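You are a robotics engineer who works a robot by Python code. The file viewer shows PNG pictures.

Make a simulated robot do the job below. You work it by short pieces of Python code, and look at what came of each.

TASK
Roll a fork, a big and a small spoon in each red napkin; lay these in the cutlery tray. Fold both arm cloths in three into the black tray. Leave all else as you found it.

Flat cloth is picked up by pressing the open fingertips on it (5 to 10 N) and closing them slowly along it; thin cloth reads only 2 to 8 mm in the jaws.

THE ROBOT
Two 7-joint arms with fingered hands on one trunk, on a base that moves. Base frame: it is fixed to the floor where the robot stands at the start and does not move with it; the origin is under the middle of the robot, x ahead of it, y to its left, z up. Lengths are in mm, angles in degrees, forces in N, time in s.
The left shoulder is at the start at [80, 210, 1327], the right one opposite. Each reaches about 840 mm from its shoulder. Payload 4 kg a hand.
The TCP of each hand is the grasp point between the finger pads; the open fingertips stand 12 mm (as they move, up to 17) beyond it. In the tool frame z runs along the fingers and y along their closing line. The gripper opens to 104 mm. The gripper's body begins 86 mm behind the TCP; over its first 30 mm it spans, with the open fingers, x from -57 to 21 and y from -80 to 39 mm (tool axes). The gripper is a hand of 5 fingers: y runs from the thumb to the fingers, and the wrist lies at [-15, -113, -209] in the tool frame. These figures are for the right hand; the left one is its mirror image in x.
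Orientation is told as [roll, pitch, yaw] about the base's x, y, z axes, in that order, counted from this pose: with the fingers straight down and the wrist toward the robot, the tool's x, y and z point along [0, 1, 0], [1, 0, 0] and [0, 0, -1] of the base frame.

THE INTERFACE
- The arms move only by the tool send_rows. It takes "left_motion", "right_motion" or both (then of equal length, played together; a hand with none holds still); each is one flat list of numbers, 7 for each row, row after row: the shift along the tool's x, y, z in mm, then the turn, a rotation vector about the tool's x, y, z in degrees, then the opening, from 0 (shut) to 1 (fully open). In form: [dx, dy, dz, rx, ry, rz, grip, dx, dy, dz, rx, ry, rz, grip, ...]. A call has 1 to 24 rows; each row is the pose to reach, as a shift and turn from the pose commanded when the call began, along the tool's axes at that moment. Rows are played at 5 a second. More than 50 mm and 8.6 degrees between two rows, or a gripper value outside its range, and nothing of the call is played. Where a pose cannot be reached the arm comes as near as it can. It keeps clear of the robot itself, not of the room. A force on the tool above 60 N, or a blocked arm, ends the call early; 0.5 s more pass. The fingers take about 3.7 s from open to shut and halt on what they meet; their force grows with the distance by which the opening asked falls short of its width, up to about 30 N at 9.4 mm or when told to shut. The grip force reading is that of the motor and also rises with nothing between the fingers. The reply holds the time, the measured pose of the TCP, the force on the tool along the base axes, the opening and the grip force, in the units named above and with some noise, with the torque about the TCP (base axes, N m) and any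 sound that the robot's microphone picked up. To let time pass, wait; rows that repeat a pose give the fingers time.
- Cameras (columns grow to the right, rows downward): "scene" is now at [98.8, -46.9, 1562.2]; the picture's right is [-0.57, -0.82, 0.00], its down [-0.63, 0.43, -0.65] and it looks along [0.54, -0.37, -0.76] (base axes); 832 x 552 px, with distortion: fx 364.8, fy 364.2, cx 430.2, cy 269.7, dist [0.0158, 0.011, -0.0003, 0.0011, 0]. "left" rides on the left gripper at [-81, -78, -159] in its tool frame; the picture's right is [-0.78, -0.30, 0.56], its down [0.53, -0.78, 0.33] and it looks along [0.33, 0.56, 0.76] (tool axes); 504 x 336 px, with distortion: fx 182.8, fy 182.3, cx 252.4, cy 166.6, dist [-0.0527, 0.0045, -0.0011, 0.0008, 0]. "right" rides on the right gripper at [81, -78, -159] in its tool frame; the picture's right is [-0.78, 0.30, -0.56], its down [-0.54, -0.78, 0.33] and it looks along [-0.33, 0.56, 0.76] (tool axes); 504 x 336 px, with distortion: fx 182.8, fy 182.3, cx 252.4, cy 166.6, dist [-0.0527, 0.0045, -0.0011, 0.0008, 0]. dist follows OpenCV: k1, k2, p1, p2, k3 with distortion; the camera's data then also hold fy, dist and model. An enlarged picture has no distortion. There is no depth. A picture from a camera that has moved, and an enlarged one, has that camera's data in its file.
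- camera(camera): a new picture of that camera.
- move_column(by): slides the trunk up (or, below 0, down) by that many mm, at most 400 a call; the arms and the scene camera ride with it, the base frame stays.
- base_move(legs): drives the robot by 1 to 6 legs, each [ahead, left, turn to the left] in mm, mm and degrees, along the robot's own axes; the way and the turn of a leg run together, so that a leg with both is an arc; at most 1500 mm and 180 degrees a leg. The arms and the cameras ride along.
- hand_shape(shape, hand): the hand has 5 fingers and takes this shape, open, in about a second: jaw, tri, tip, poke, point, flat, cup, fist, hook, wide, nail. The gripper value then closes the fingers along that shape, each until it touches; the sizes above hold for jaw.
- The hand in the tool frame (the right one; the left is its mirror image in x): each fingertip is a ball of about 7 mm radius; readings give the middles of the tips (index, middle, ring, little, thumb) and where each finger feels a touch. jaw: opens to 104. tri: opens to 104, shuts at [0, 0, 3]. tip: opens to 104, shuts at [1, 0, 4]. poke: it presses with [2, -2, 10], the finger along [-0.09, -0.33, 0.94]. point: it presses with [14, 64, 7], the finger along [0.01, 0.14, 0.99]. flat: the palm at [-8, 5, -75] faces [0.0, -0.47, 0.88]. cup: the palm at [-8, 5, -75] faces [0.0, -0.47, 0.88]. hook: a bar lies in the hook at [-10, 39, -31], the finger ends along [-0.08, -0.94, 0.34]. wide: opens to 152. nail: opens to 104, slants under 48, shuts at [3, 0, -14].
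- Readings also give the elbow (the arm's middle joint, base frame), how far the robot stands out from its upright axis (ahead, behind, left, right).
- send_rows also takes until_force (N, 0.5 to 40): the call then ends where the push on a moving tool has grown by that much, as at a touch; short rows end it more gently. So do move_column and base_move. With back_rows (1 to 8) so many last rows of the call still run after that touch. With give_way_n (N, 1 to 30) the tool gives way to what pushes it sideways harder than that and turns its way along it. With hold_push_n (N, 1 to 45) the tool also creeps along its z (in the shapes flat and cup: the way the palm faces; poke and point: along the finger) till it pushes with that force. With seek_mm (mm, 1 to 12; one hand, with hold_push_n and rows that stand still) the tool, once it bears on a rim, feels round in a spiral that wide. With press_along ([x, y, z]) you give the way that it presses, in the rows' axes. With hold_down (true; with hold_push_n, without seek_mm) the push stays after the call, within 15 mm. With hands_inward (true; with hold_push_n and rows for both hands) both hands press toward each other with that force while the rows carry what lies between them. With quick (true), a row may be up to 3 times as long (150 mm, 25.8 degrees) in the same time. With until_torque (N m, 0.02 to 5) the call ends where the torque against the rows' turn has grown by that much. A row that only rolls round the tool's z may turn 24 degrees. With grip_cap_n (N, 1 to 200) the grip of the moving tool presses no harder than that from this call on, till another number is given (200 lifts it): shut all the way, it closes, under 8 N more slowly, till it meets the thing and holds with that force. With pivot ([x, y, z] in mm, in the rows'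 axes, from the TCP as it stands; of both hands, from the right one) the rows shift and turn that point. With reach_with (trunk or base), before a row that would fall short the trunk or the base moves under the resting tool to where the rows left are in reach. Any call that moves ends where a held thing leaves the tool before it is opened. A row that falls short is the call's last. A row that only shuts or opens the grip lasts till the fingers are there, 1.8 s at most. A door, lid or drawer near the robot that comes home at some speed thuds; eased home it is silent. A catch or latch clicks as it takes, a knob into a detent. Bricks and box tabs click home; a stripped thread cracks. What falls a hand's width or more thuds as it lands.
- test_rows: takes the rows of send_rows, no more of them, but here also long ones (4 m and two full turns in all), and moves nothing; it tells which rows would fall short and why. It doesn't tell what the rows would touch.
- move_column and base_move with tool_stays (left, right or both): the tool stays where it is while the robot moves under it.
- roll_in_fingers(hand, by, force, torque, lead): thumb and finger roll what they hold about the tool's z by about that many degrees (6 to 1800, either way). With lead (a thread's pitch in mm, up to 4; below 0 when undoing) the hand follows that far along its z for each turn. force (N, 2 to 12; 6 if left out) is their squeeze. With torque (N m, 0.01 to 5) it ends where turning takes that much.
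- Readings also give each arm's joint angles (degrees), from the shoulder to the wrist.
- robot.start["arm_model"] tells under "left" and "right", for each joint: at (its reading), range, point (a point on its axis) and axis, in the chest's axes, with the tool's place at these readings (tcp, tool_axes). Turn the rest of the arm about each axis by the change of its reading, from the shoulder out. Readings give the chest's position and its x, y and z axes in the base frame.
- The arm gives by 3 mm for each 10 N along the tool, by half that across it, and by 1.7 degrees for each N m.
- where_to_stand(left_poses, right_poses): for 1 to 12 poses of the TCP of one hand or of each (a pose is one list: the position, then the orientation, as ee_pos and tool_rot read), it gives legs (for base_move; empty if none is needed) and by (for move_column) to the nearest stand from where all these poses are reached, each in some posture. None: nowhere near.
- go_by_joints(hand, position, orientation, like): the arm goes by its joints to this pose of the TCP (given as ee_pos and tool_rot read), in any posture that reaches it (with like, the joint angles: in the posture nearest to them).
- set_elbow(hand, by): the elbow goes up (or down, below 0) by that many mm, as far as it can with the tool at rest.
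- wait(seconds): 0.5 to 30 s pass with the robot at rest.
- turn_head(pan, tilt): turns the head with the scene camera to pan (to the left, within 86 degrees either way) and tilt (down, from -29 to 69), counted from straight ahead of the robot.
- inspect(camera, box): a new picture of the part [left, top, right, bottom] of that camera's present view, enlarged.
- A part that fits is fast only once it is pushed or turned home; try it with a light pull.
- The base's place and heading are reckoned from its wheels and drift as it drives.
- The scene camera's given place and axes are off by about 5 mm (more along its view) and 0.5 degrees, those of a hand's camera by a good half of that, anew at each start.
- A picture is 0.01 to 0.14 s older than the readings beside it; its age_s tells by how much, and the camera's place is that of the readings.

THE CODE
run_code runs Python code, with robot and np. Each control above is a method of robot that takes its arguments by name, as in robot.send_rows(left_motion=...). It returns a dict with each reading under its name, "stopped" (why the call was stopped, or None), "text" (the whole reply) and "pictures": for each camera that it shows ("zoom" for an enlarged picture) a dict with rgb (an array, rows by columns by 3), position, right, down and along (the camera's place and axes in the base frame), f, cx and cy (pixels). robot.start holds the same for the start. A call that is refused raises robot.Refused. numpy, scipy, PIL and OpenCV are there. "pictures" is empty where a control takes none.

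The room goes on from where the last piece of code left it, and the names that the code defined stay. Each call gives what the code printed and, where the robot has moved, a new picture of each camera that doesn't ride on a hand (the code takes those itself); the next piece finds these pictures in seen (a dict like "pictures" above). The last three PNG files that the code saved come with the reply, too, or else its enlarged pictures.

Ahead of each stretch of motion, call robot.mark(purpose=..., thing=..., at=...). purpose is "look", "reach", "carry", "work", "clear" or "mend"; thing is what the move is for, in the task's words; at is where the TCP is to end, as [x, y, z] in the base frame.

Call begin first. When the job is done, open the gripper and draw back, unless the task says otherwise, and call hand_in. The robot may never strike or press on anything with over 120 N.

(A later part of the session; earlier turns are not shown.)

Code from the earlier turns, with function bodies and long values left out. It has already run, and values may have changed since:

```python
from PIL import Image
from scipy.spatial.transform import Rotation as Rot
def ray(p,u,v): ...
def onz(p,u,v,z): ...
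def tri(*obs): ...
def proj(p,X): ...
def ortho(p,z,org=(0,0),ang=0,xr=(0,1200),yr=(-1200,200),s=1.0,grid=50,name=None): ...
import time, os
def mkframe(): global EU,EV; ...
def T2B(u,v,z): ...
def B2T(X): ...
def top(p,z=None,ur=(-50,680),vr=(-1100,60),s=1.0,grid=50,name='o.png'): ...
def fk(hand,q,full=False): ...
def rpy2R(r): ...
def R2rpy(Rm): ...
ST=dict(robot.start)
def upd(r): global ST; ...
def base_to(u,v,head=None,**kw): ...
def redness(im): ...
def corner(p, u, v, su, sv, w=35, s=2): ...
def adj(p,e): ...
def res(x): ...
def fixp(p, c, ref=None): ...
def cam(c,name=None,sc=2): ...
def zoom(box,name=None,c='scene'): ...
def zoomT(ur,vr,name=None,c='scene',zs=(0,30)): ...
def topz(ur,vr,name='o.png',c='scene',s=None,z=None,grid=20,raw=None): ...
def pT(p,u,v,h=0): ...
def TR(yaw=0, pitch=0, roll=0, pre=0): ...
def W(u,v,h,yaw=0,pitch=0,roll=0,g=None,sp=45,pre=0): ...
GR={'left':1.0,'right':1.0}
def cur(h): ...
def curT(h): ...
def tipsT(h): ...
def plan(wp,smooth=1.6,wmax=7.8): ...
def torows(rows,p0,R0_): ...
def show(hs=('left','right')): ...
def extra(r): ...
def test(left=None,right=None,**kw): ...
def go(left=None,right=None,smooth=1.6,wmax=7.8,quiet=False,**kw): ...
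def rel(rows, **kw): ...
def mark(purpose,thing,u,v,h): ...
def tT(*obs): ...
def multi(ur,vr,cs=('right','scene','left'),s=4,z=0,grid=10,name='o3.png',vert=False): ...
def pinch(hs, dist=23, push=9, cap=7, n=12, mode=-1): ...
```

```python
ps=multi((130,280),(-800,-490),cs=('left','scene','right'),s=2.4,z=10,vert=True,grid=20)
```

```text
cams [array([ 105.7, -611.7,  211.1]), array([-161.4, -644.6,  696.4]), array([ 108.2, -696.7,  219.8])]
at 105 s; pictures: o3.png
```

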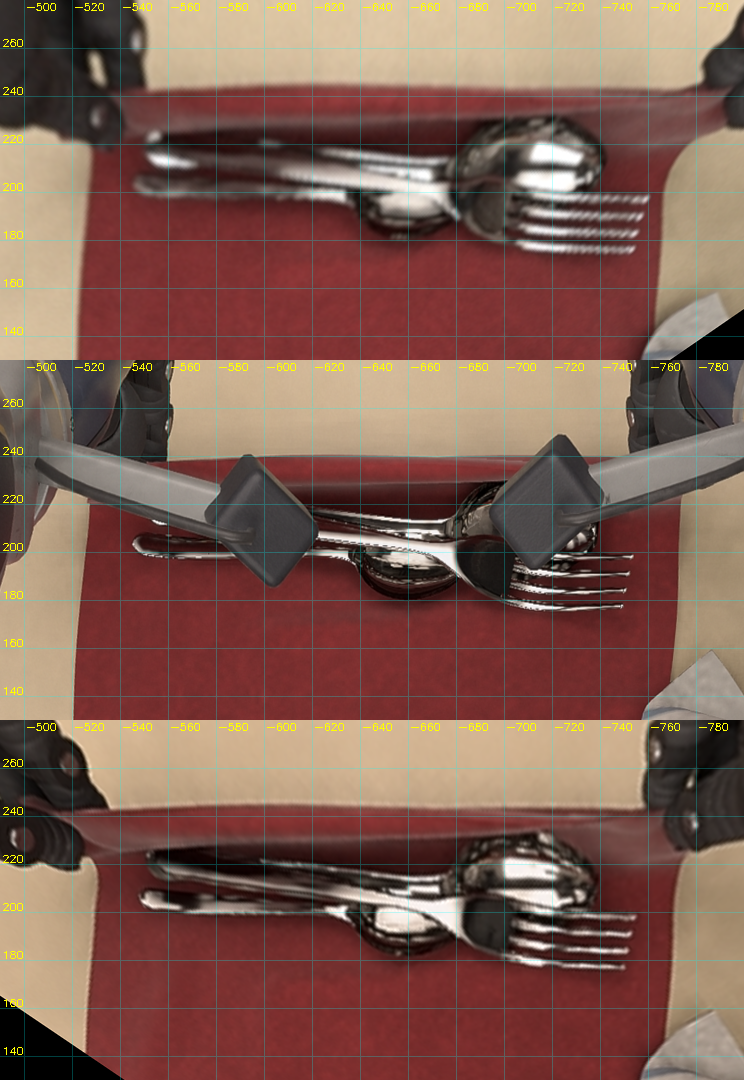

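```python
mark('work','red napkin, fold the far edge over the cutlery',163,-755,38)
go(left=[W(190,-550,50,yaw=-12,pitch=-9,sp=8),W(165,-550,33,yaw=-12,pitch=-14,sp=8)],
   right=[W(190,-756,58,yaw=12,pitch=-9,sp=8),W(162,-756,40,yaw=12,pitch=-14,sp=8)])
print(ST['left_fingertips'],ST['right_fingertips'])
time.sleep(1)
cam('left','l.png');cam('right','r.png');
z=zoomT((60,280),(-800,-500),'z.png')
```

```text
>> left joints allow a turn about the tool's z of: [270.0, -220.0] | right joints allow a turn about the tool's z of: [10.0, -270.0]
t 107.3 10 rows
  left [ 165.  -550.3   32.8  -12.1  -14.2   -0.1] gap 0.0 gf 9.5 F [-1.0, -2.2, -0.6] q [-11, -14, -5, 103, -6, -38, 6] elb [-280. -421.  191.]
  right [ 162.8 -756.1   39.3   12.   -14.    -0.4] gap 0.0 gf 10.0 F [0.2, 0.6, 0.4] q [34, -18, -37, 104, 1, -40, -16] elb [-293. -808.  198.]
[[-6.5, 7.0, 4.2], [10.5, 2.4, 4.5], [28.6, 0.0, -0.2], [43.1, 2.0, -12.6], [0.3, -5.4, 4.3]] [[6.3, 1.4, 4.1], [-11.2, -0.1, 4.5], [-26.9, 0.7, 1.5], [-42.9, 2.4, -12.5], [0.0, -8.8, 1.8]]
at 107 s; pictures: scene, l.png, r.png, z.png
```

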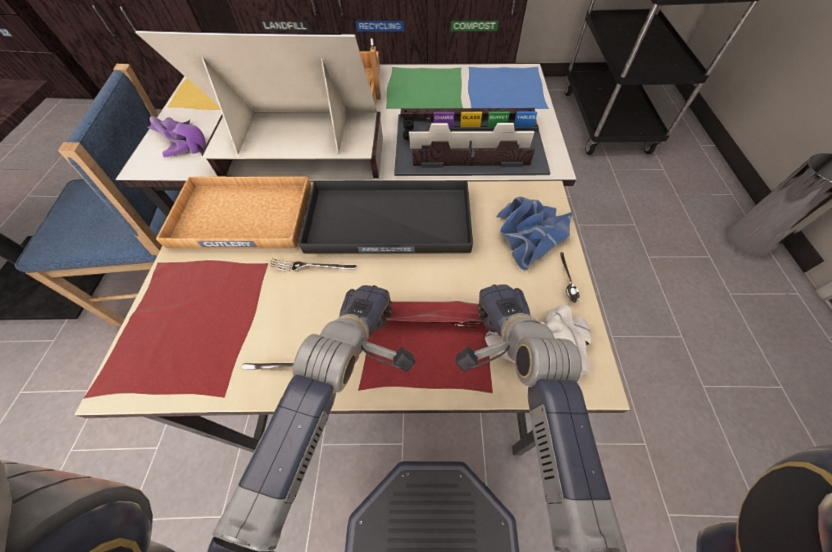

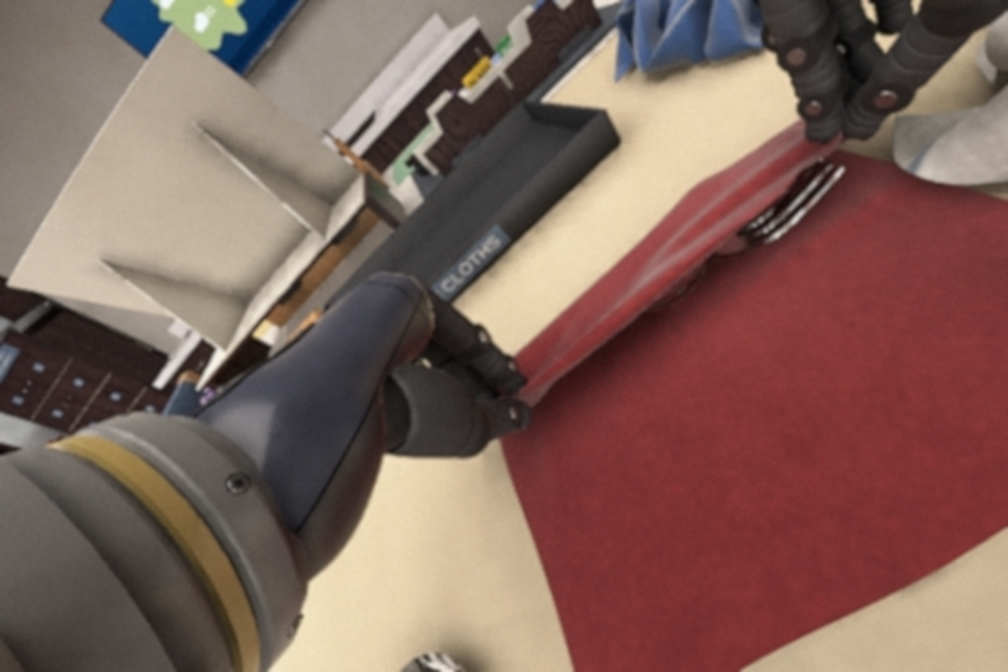

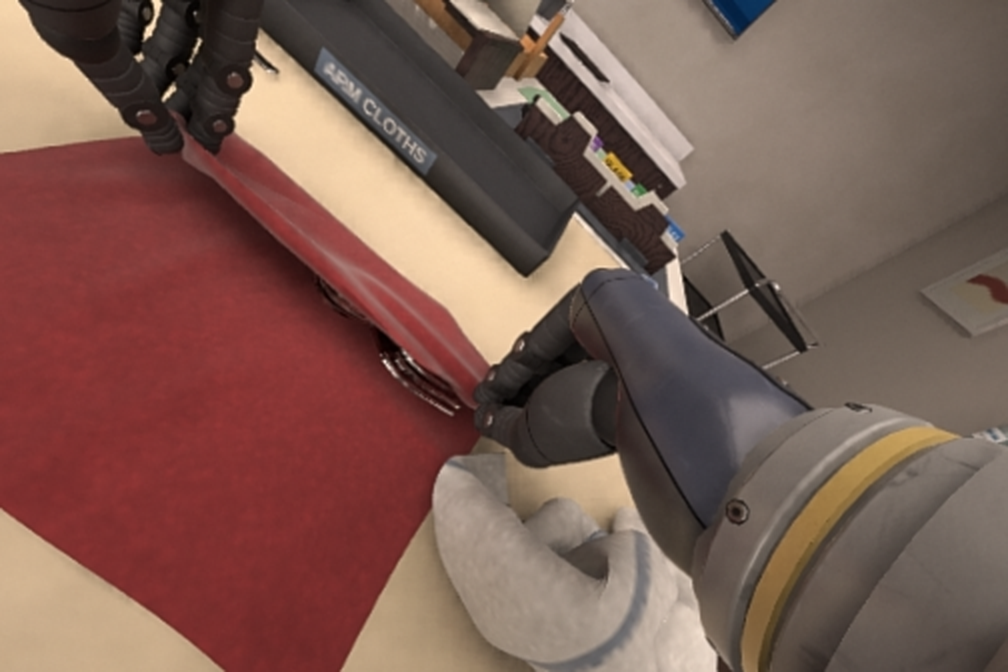

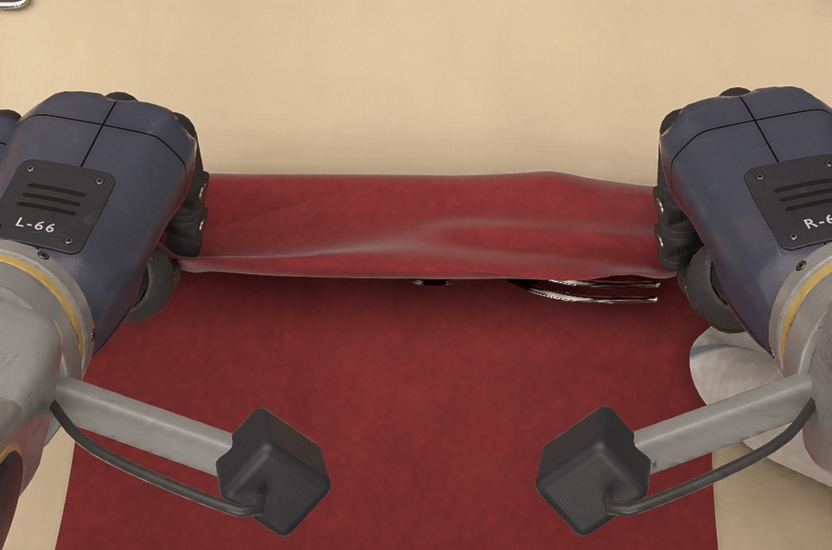

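```python
go(left=[W(156,-550,20,yaw=-12,pitch=-12,sp=6)],right=[W(150,-756,25,yaw=12,pitch=-12,sp=6)],smooth=1)
mark('clear','red napkin',150,-770,70)
r=rel({h:[(-2,0,0,.12),(-5,0,1,.24),(-7,0,3,.3),(-8,0,8,.3)] for h in('left','right')})
go(left=[W(150,-545,55,yaw=-12,pitch=-6,sp=12),W(152,-535,72,yaw=-12,pitch=0,sp=15,g=.38)],right=[W(146,-760,58,yaw=12,pitch=-6,sp=12),W(150,-765,76,yaw=12,pitch=0,sp=15,g=.38)])
time.sleep(1)
cam('left','l.png');cam('right','r.png');
z=zoomT((0,280),(-800,-490),'z.png')
```

```text
>> right_touch: [[10.0, 5.0, 10.7], -, -, -, -] | left joints allow a turn about the tool's z of: [260.0, -220.0] | right joints allow a turn about the tool's z of: [10.0, -270.0]
t 108.6 5 rows
  left [ 156.  -549.9   19.7  -12.   -12.2   -0.2] gap 0.0 gf 9.9 F [-1.1, -0.9, 0.5] q [-11, -14, -5, 102, -6, -39, 6] elb [-282. -420.  191.]
  right [ 149.6 -755.5   26.2   11.7  -12.2    0.4] gap 0.0 gf 9.4 F [-0.3, -0.4, 1.6] q [33, -20, -35, 104, 2, -39, -18] elb [-301. -804.  202.]
  >> left joints allow a turn about the tool's z of: [270.0, -120.0] | right joints allow a turn about the tool's z of: [0.0, -270.0]
t 109.9
  left [ 147.8 -549.4   27.8  -12.   -12.2   -0.2] gap 30.7 gf 0.1 F [-0.6, -0.3, -2.3] q [-11, -16, -5, 105, -6, -40, 7] elb [-290. -418.  194.]
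  right [ 141.1 -755.9   33.3   11.9  -12.2    0.3] gap 32.9 gf 0.0 F [-0.5, 0.5, -1.3] q [32, -22, -34, 106, 2, -40, -18] elb [-309. -800.  206.]
  >> left joints allow a turn about the tool's z of: [220.0, -90.0] | right joints allow a turn about the tool's z of: [80.0, -220.0]
t 111.6 6 rows
  left [ 151.5 -535.8   72.6  -12.     0.2    0.4] gap 38.4 gf 0.1 F [-0.4, -0.6, -2.0] q [-10, -4, -4, 110, -2, -70, 2] elb [-232. -432.  180.]
  right [ 150.5 -765.1   76.1   12.1    0.     0.1] gap 39.4 gf 0.1 F [-0.7, 0.4, -0.6] q [35, -5, -46, 110, -2, -70, -3] elb [-237. -848.  180.]
at 112 s; pictures: scene, l.png, r.png, z.png
```

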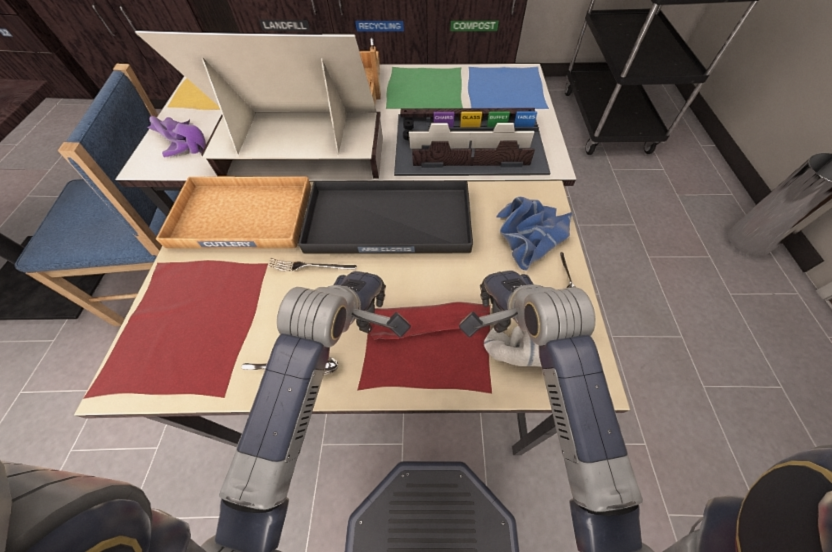

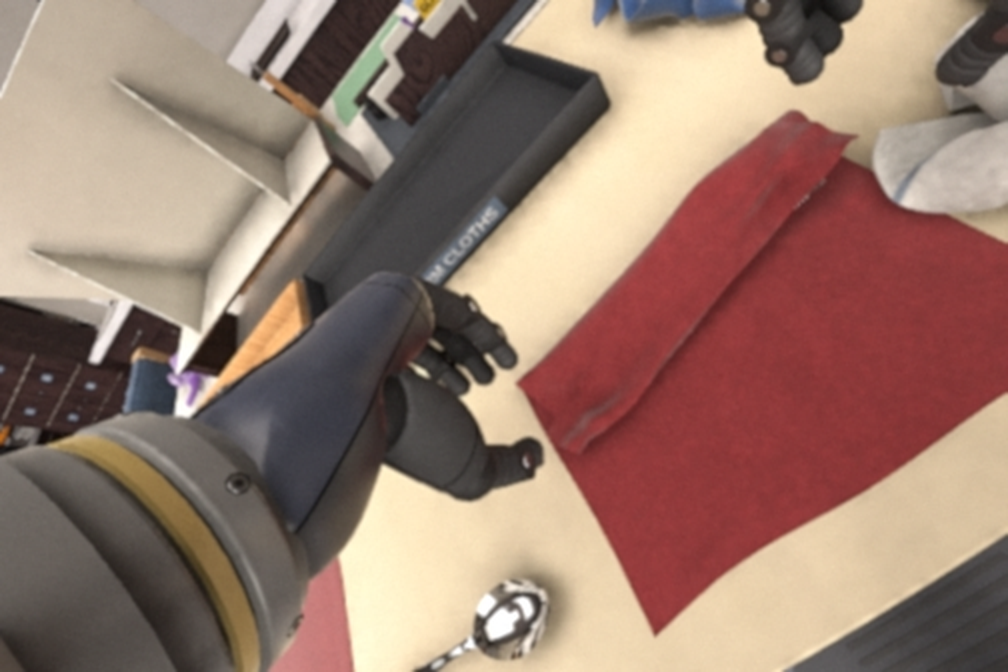

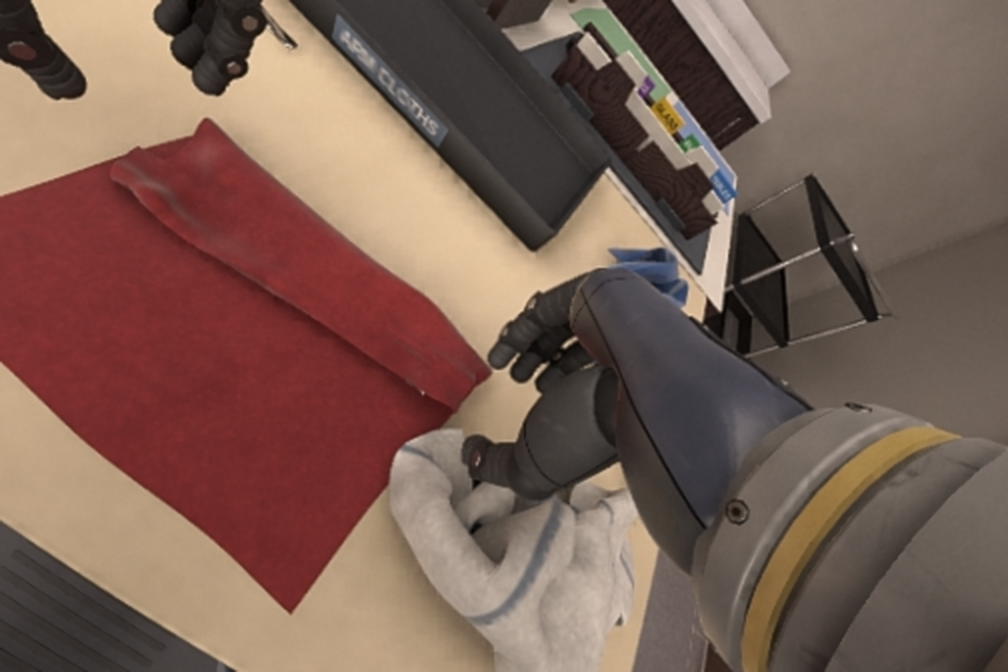

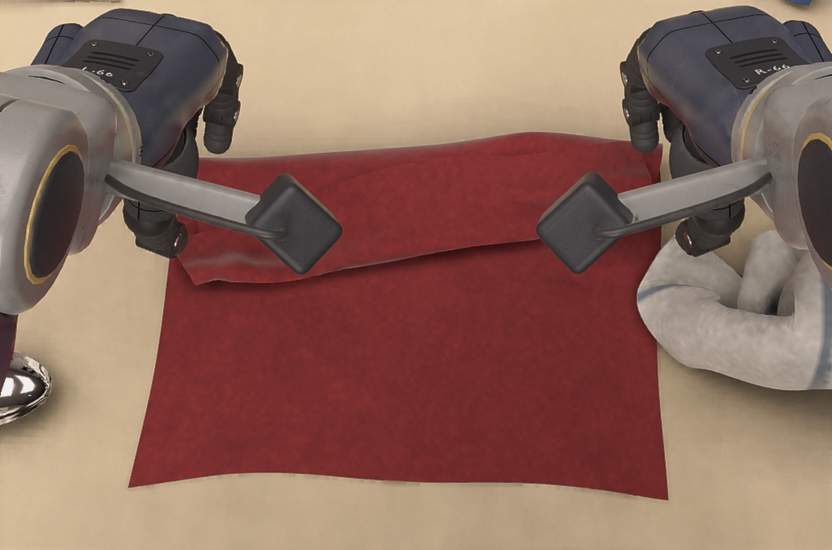

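```python
ps=multi((0,250),(-800,-490),cs=('left','scene','right'),s=1.7,z=0,vert=True,grid=20)
zoom([250,30,470,250],'l.png',c='left');zoom([30,40,280,230],'r.png',c='right');
```

```text
cams [array([  55.3, -601.8,  235.4]), array([-162. , -644.6,  696.2]), array([  55. , -703. ,  239.9])]
at 112 s; pictures: o3.png, l.png, r.png
```

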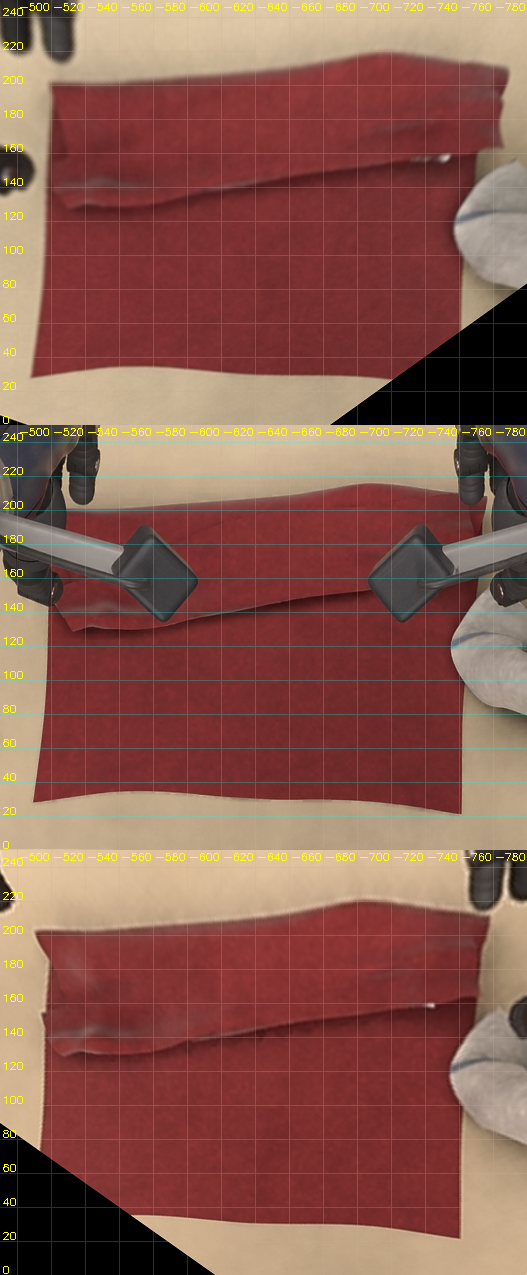

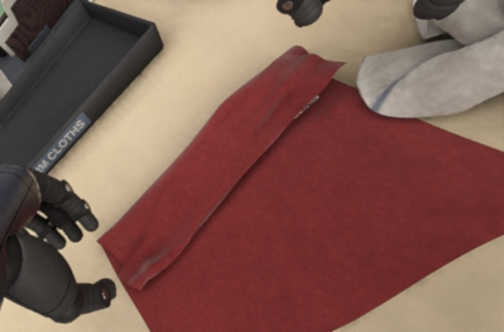

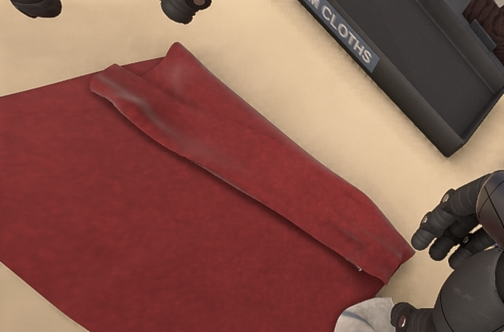

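```python
mark('reach','red napkin, near edge',57,-728,13)
r=base_to(-362,-648,head=ST['robot x, y, heading'][2])
ps=multi((-20,250),(-800,-490),cs=('left','scene','right'),s=1.5,z=0,vert=True,grid=20)
show()
lw=[W(64,-543,35,yaw=-12,pitch=.3,g=.32,sp=16),W(64,-543,13,yaw=-12,pitch=.3,sp=8)]
rw=[W(57,-730,38,yaw=12,pitch=.3,g=.32,sp=16),W(57,-728,13,yaw=12,pitch=.3,sp=8)]
test(left=lw,right=rw)
```

```text
base [-360.4 -646.6    0. ] -25.6 None
cams [array([ -32.7, -598.1,  235.2]), array([-251. , -640.8,  696.3]), array([ -33. , -699.6,  240.3])]
  left [  63.8 -532.    72.5  -12.1    0.2    0.4] gap 38.4 gf 0.1 F [-0.5, 0.3, -1.4] q [-10, -4, -4, 110, -2, -69, 2] elb [-319. -427.  179.]
  right [  62.5 -761.6   76.7   12.1    0.     0.1] gap 39.4 gf 0.0 F [-0.3, -0.2, 1.3] q [35, -5, -46, 110, -2, -70, -3] elb [-324. -844.  180.]
8 rows: every row is in reach
left fingertips at the last pose, as now bent (base frame): [[524.0, -501.0, 859.0], [534.0, -487.0, 859.0], [545.0, -474.0, 863.0], [555.0, -464.0, 876.0], [484.0, -463.0, 860.0]]
right fingertips at the last pose, as now bent (base frame): [[448.0, -645.0, 859.0], [445.0, -662.0, 859.0], [441.0, -677.0, 863.0], [441.0, -693.0, 876.0], [394.0, -639.0, 860.0]]
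at 113 s; pictures: scene, o3.png
```

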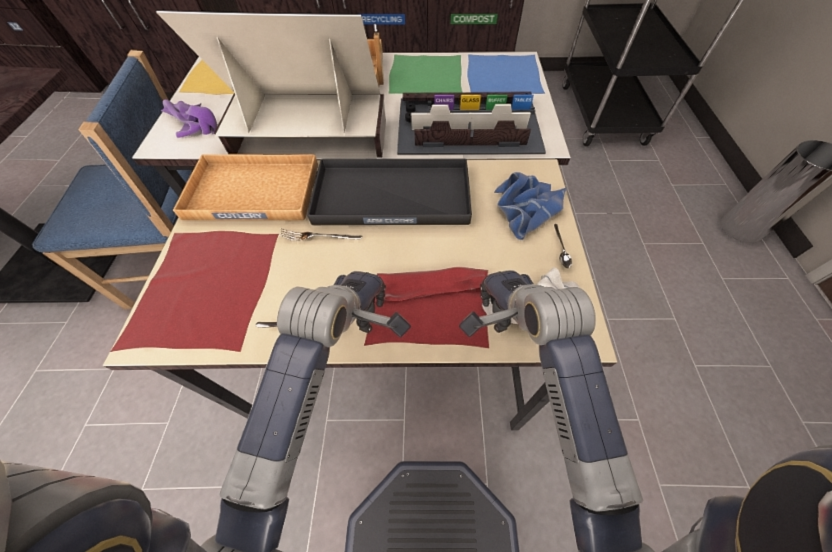

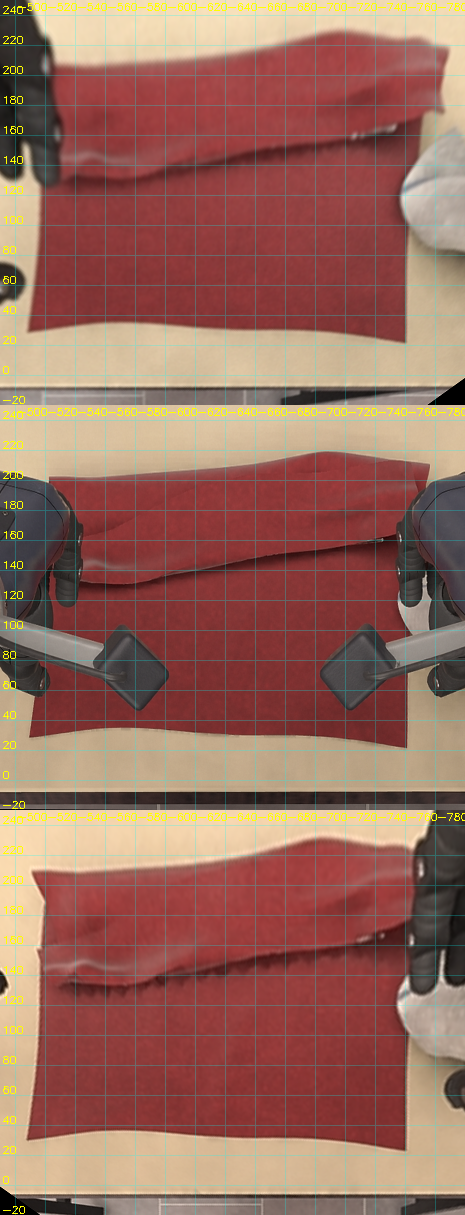

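```python
lw=[W(65,-541,35,yaw=-12,pitch=.3,g=.33,sp=16),W(65,-541,13,yaw=-12,pitch=.3,sp=8)]
rw=[W(57,-730,38,yaw=12,pitch=.3,g=.33,sp=16),W(57,-728,13,yaw=12,pitch=.3,sp=8)]
go(left=lw,right=rw)
mark('work','red napkin, pinch the near edge',78,-724,12)
pinch(['left','right'],dist=21,n=10,mode=+1)
time.sleep(1)
zoom([294,0,504,140],'l.png',c='left');zoom([0,0,270,180],'r.png',c='right')
z=zoomT((0,250),(-800,-490),'z.png')
```

```text
>> left joints allow a turn about the tool's z of: [200.0, -190.0] | right joints allow a turn about the tool's z of: [100.0, -210.0]
t 115.5 8 rows
  left [  66.3 -540.8   12.7  -12.1    0.3   -0.1] gap 36.6 gf 0.0 F [-1.0, -0.9, 0.3] q [-10, -6, -4, 100, -2, -58, 4] elb [-330. -425.  181.]
  right [  57.6 -728.    12.9   12.1    0.     0.1] gap 36.0 gf 0.1 F [-0.8, 0.1, 1.2] q [32, -9, -47, 100, -8, -57, 2] elb [-342. -835.  184.]
  >> left_mean force: [-0.74, -1.01, 6.94] | left_touch: [[-9.9, 22.5, 12.3], -, -, -, -] | right_mean force: [-0.37, 0.14, 7.39] | right_touch: [-, -, -, -, [4.3, -28.7, 12.1]] | left joints allow a turn about the tool's z of: [200.0, -180.0] | right joints allow a turn about the tool's z of: [100.0, -210.0]
t 116.7
  left [  67.  -541.3   11.5  -12.    -0.2   -0.2] gap 31.6 gf 4.4 F [0.3, -1.9, 6.9] q [-10, -6, -4, 100, -2, -56, 4] elb [-330. -425.  181.]
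  right [  57.6 -728.4   12.3   12.2   -0.2    0.1] gap 36.3 gf 0.1 F [-0.7, 0.3, 10.6] q [32, -9, -47, 100, -8, -56, 2] elb [-341. -835.  184.]
[[87.1, -551.7, 8.4], [91.6, -534.9, 8.2], [49.5, -538.7, 9.0]]
[[80.2, -717.9, 8.2], [83.1, -734.3, 7.7], [32.4, -733.9, 8.7]]
  >> left_touch: [[-8.2, 7.2, 10.1], -, -, -, -] | left joints allow a turn about the tool's z of: [190.0, -170.0] | right joints allow a turn about the tool's z of: [110.0, -200.0]
t 119.5
  left [  86.7 -545.8   10.3  -12.    -0.2   -0.2] gap 10.2 gf 6.4 F [-2.6, -0.2, 8.7] q [-10, -2, -4, 96, -2, -57, 4] elb [-309. -429.  178.]
  right [  77.4 -724.1   12.9   12.1   -0.1    0.1] gap 0.0 gf 7.0 F [-2.4, 0.9, 9.4] q [31, -3, -50, 96, -6, -58, 7] elb [-313. -854.  179.]
left [[-6.6, 8.4, 2.1], [11.9, 9.3, 1.6], [27.6, 6.9, -0.1], [42.2, 6.9, -13.3], [-1.3, -6.4, 1.4]]
right [[7.2, 1.4, 4.0], [-11.9, 0.0, 3.7], [-27.9, -0.4, 0.9], [-42.8, 1.8, -12.7], [-1.8, -3.0, 4.2]]
at 119 s; pictures: scene, l.png, r.png, z.png
```

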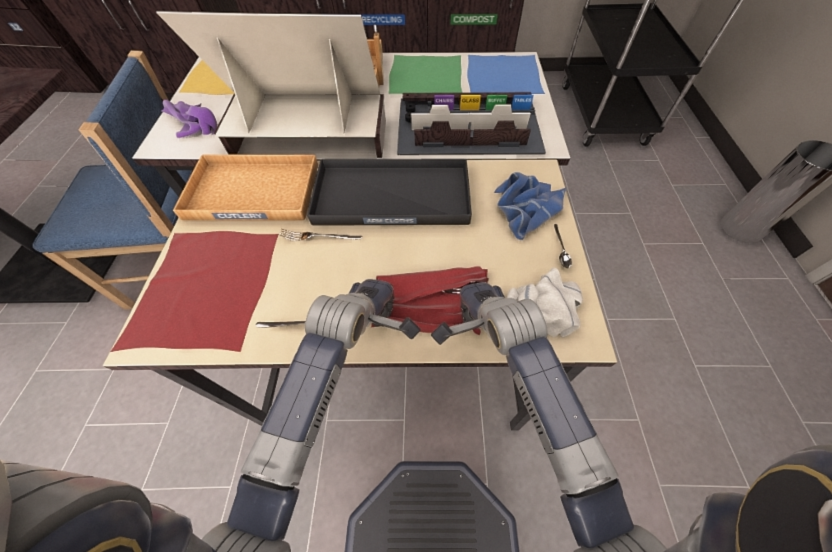

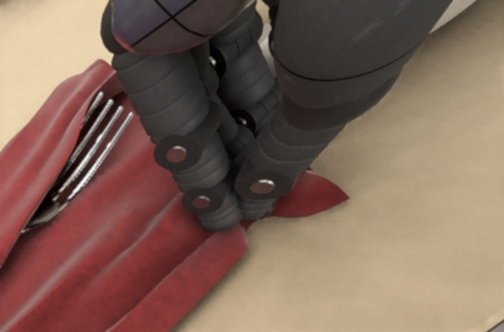

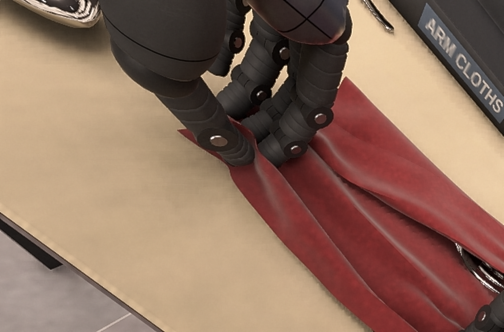

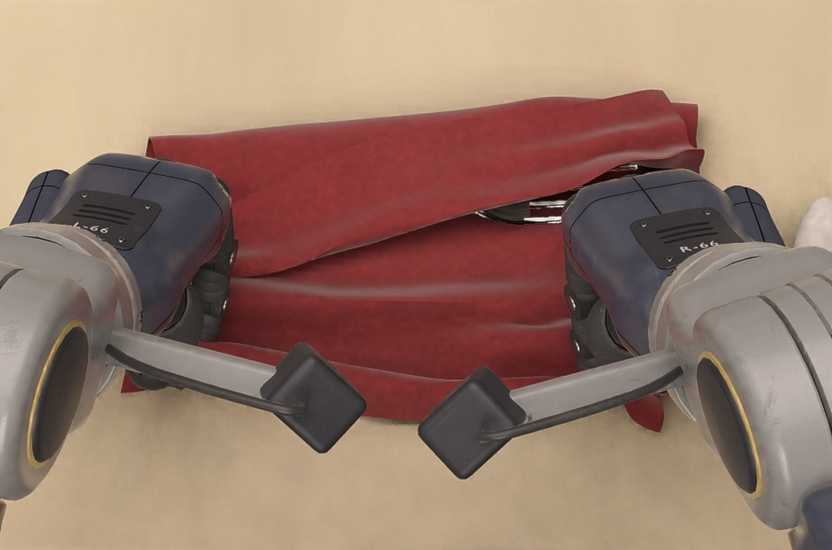

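```python
OFF={}
def go(left=None,right=None,smooth=1.6,wmax=7.8,quiet=False,pressed=(),**kw):
    wp={h:w for h,w in(('left',left),('right',right)) if w}
    pl=plan(wp,smooth,wmax);N=len(next(iter(pl.values())));ref={h:cur(h) for h in pl}
    for h in pressed:
        F=max(0,ST[h+'_wrist_force'][2]);p,Rm=ref[h]
        ref[h]=(p+np.r_[-0.1*F*EU,-0.58*F],Rm@Rot.from_euler('x',0.08*F,degrees=True).as_matrix())
    nc=int(np.ceil(N/24));cuts=np.linspace(0,N,nc+1).round().astype(int)
    for a,b in zip(cuts[:-1],cuts[1:]):
        r=upd(robot.send_rows(**{h+'_motion':torows(pl[h][a:b],*ref[h]) for h in pl},**kw))
        for h in pl: ref[h]=pl[h][b-1][:2];GR[h]=pl[h][b-1][2]
        extra(r)
        if r['stopped']: print('STOPPED',r['stopped']);break
    if not quiet: print('t',ST['clock'],N,'rows');show(pl)
    return r
mark('work','red napkin, wrap the near edge over the bundle',120,-724,62)
go(left=[W(90,-544,35,yaw=-12,sp=8,g=0),W(120,-544,62,yaw=-12,pitch=3,sp=9)],
   right=[W(82,-725,37,yaw=12,sp=8,g=0),W(114,-727,66,yaw=12,pitch=3,sp=9)],pressed=('left','right'),grip_cap_n=10)
print(ST['left_fingertips'],ST['right_fingertips'])
cam('left','l.png');cam('right','r.png');
z=zoomT((0,250),(-800,-490),'z.png')
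```

```text
>> left joints allow a turn about the tool's z of: [190.0, -180.0] | right joints allow a turn about the tool's z of: [90.0, -190.0]
t 122.0 10 rows
  left [ 119.9 -543.8   61.2  -11.9    2.6    0.1] gap 5.3 gf 9.7 F [-1.5, 0.7, -1.1] q [-10, 8, -4, 97, -1, -71, 2] elb [-256. -439.  178.]
  right [ 114.4 -727.1   67.3   11.8    2.6   -0.1] gap 0.0 gf 3.0 F [-0.2, 0.7, -0.7] q [25, 13, -50, 97, 2, -72, 15] elb [-237. -895.  183.]
[[-5.8, 9.3, 2.9], [10.9, 7.2, 2.7], [28.5, 3.1, 0.2], [42.2, 5.4, -12.5], [-0.3, -4.3, 0.6]] [[6.9, 1.8, 4.0], [-10.7, 2.9, 4.0], [-27.7, 2.6, 1.3], [-43.3, 5.5, -12.3], [-1.8, -5.3, 3.4]]
at 123 s; pictures: scene, l.png, r.png, z.png
```

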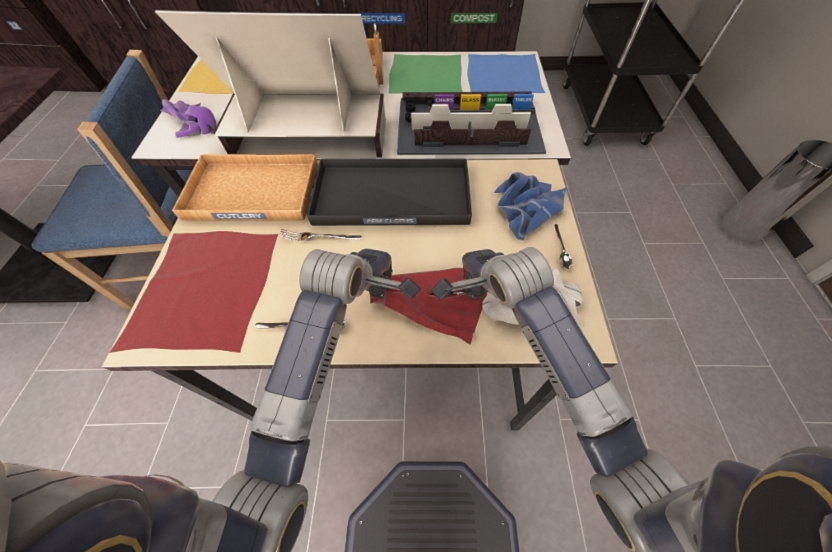

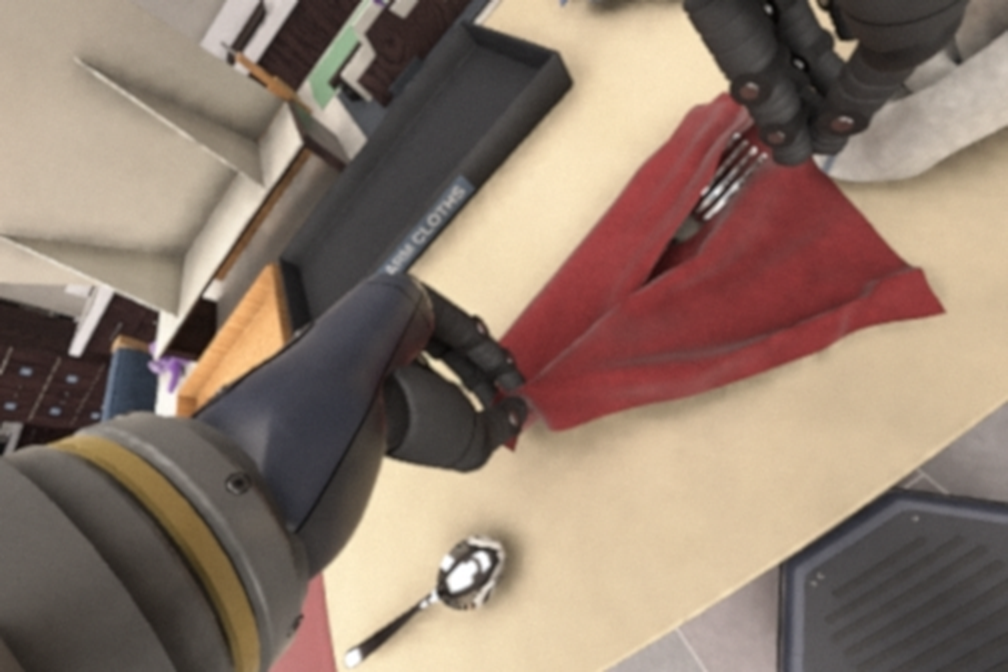

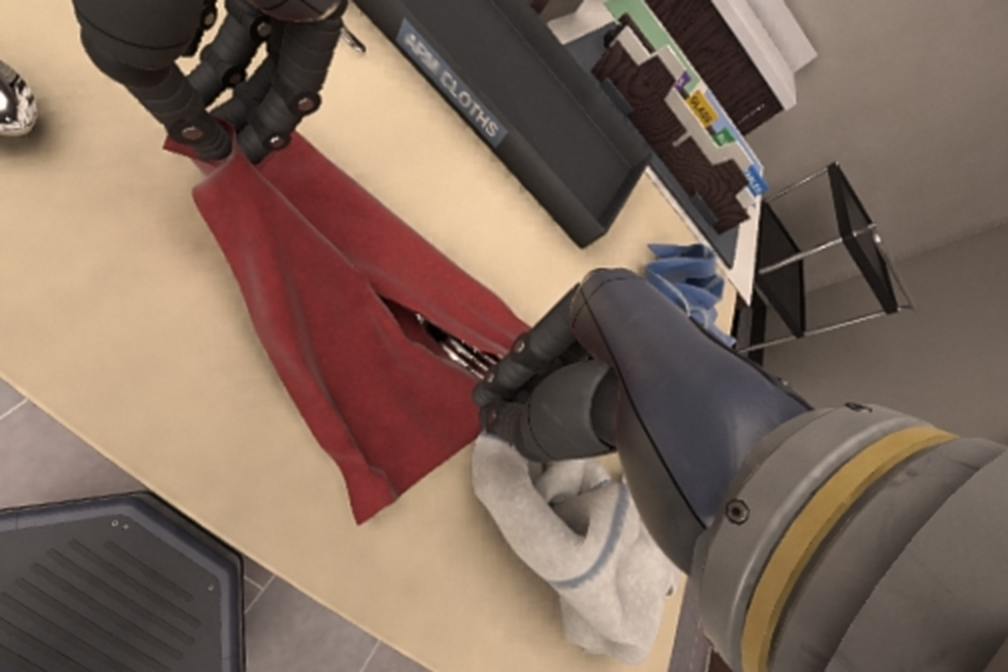

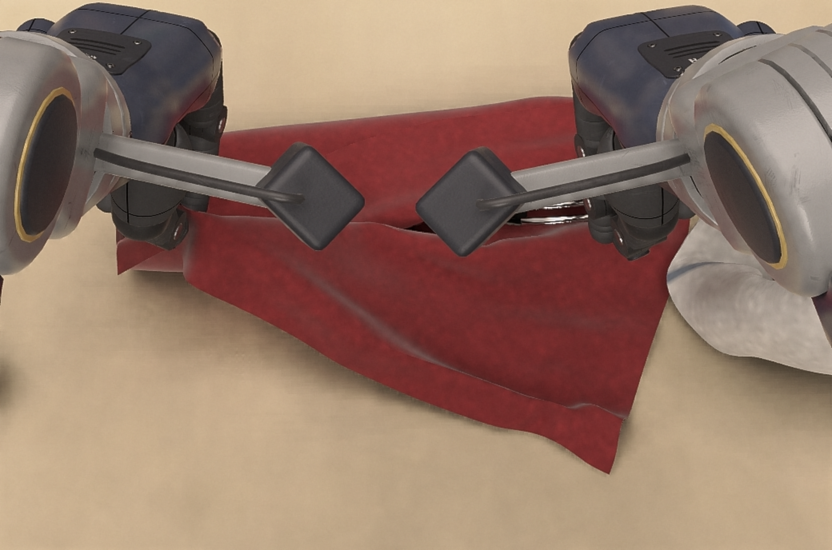

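```python
ps=multi((0,240),(-800,-560),cs=('left','scene','right'),s=1.9,z=0,vert=False,grid=20)
Image.fromarray(ps[0]['rgb']).save('l.png')
```

```text
cams [array([  30.8, -610.8,  227.3]), array([-248.2, -641. ,  696.2]), array([  26.7, -662.6,  234. ])]
at 126 s; pictures: o3.png, l.png
```

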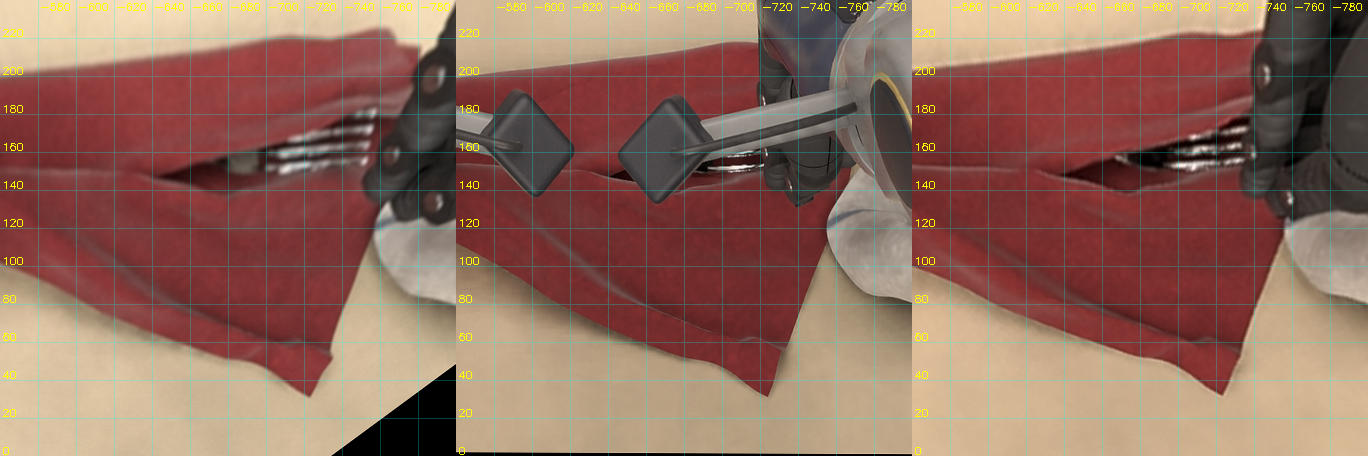

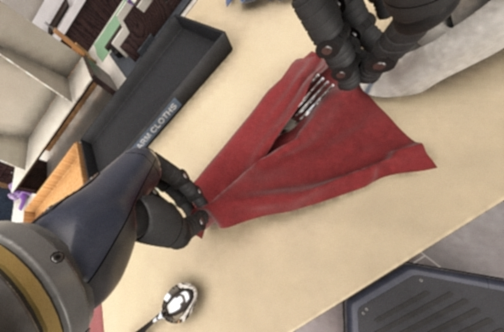

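```python
def pinch(hs,dist=23,push=9,cap=7,n=11,mode=-1,ramp=3.0):
    # mode -1: thumb stays, +1: fingers stay, 0: both move
    r=rel({h:[(0,0,0,GR[h])]*3 for h in hs},hold_push_n=push)
    a={}
    for h in hs:
        o=[]
        for f in list(np.linspace(1/n,1,n))+[1]: o+=[0,float(mode*dist*f),0,float(ramp*f**2),0,0,0]
        a[h+'_motion']=o;GR[h]=0
    r=upd(robot.send_rows(**a,hold_push_n=push,grip_cap_n=cap));extra(r);show(hs)
    for h in hs: print(h,ST[h+'_fingertips'])
    return r
mark('mend','red napkin, pinch the near edge',68,-712,12)
go(right=[W(85,-718,50,yaw=12,pitch=1,sp=12,g=.2),W(68,-713,32,yaw=12,pitch=.8,sp=8,g=.36),W(68,-713,13,yaw=12,pitch=.8,sp=8)])
pinch(['right'],mode=0)
zoom([294,40,504,180],'l.png',c='left')
z=zoomT((0,250),(-800,-490),'z.png')
```

```text
>> right_touch: [[10.1, 27.1, 12.0], -, -, -, -] | right joints allow a turn about the tool's z of: [100.0, -210.0]
t 128.1 11 rows
  right [  68.3 -712.7   13.2   12.2    1.     0. ] gap 36.9 gf 0.0 F [0.3, 0.4, 2.3] q [28, -3, -49, 97, -8, -59, 10] elb [-317. -854.  179.]
  >> left_mean force: [-1.53, 0.73, -1.22] | right_mean force: [0.4, 0.7, 5.75] | right_touch: [[9.7, 26.1, 11.9], -, -, -, -] | right joints allow a turn about the tool's z of: [100.0, -210.0]
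t 129.1
  right [  69.2 -712.7   12.1   12.2    0.5    0. ] gap 38.8 gf 0.0 F [0.1, 0.4, 8.1] q [28, -4, -49, 97, -9, -58, 10] elb [-317. -854.  179.]
  >> right_touch: [-, -, -, -, [1.9, -12.8, 13.1]] | right joints allow a turn about the tool's z of: [100.0, -200.0]
  right [  69.2 -712.8   12.7   12.2    3.6   -0.1] gap 0.0 gf 6.9 F [0.8, 2.0, 9.5] q [27, 0, -50, 96, -7, -63, 12] elb [-299. -864.  177.]
right [[6.2, 2.7, 3.8], [-11.4, 2.9, 4.3], [-28.0, 0.9, 0.9], [-41.9, 1.8, -11.6], [-0.9, -8.6, 4.3]]
at 134 s; pictures: scene, l.png, z.png
```

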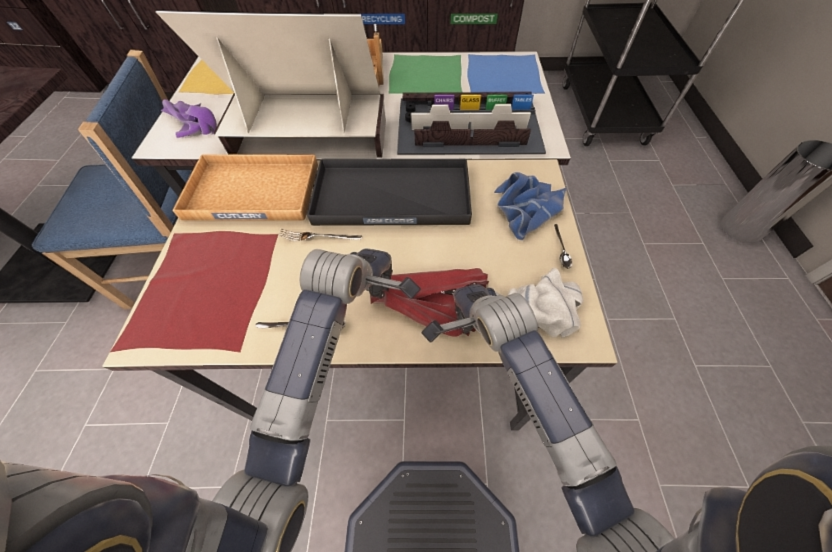

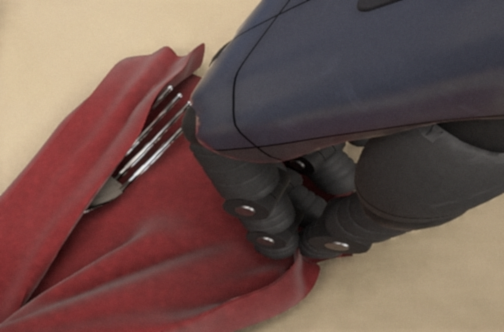

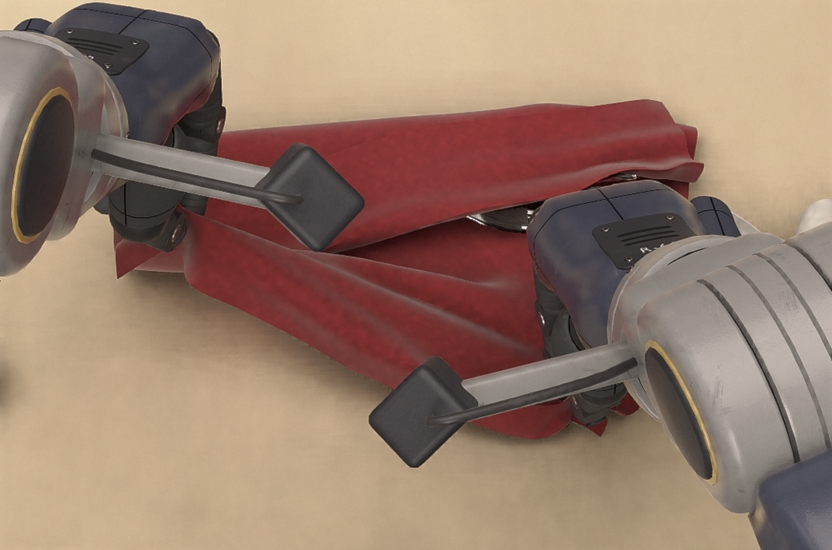

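```python
mark('work','red napkin, wrap the near edge over the bundle',165,-736,68)
go(left=[W(121,-544,61,yaw=-12,pitch=3,g=0),W(130,-545,64,yaw=-12,pitch=5),W(165,-548,62,yaw=-12,pitch=13,sp=9)],
   right=[W(76,-718,36,yaw=12,pitch=3,sp=9,g=0),W(118,-733,70,yaw=12,pitch=5,sp=11),W(162,-739,74,yaw=12,pitch=13,sp=10)],pressed=('right',),grip_cap_n=10)
print(ST['left_fingertips'],ST['right_fingertips'])
cam('left','l.png');cam('right','r.png');
z=zoomT((60,260),(-800,-490),'z.png')
```

```text
>> left joints allow a turn about the tool's z of: [100.0, -110.0] | right joints allow a turn about the tool's z of: [120.0, -110.0]
t 136.9 14 rows
  left [ 165.8 -547.8   61.9  -12.    12.9    0.1] gap 5.3 gf 9.9 F [-1.9, -0.2, -0.4] q [-10, 25, -4, 80, 1, -80, 1] elb [-173. -453.  196.]
  right [ 161.8 -739.6   76.1   12.1   12.3   -0. ] gap 0.0 gf 10.1 F [0.0, 1.2, 0.8] q [17, 31, -44, 82, 15, -81, 16] elb [-150. -911.  213.]
[[-5.8, 9.3, 2.9], [10.9, 7.2, 2.7], [28.5, 3.1, 0.2], [42.2, 5.4, -12.5], [-0.3, -4.3, 0.6]] [[7.9, 3.4, 5.0], [-12.1, 3.1, 3.7], [-28.0, 0.9, 0.9], [-41.9, 1.8, -11.6], [-1.0, -6.5, 3.5]]
at 137 s; pictures: scene, l.png, r.png, z.png
```

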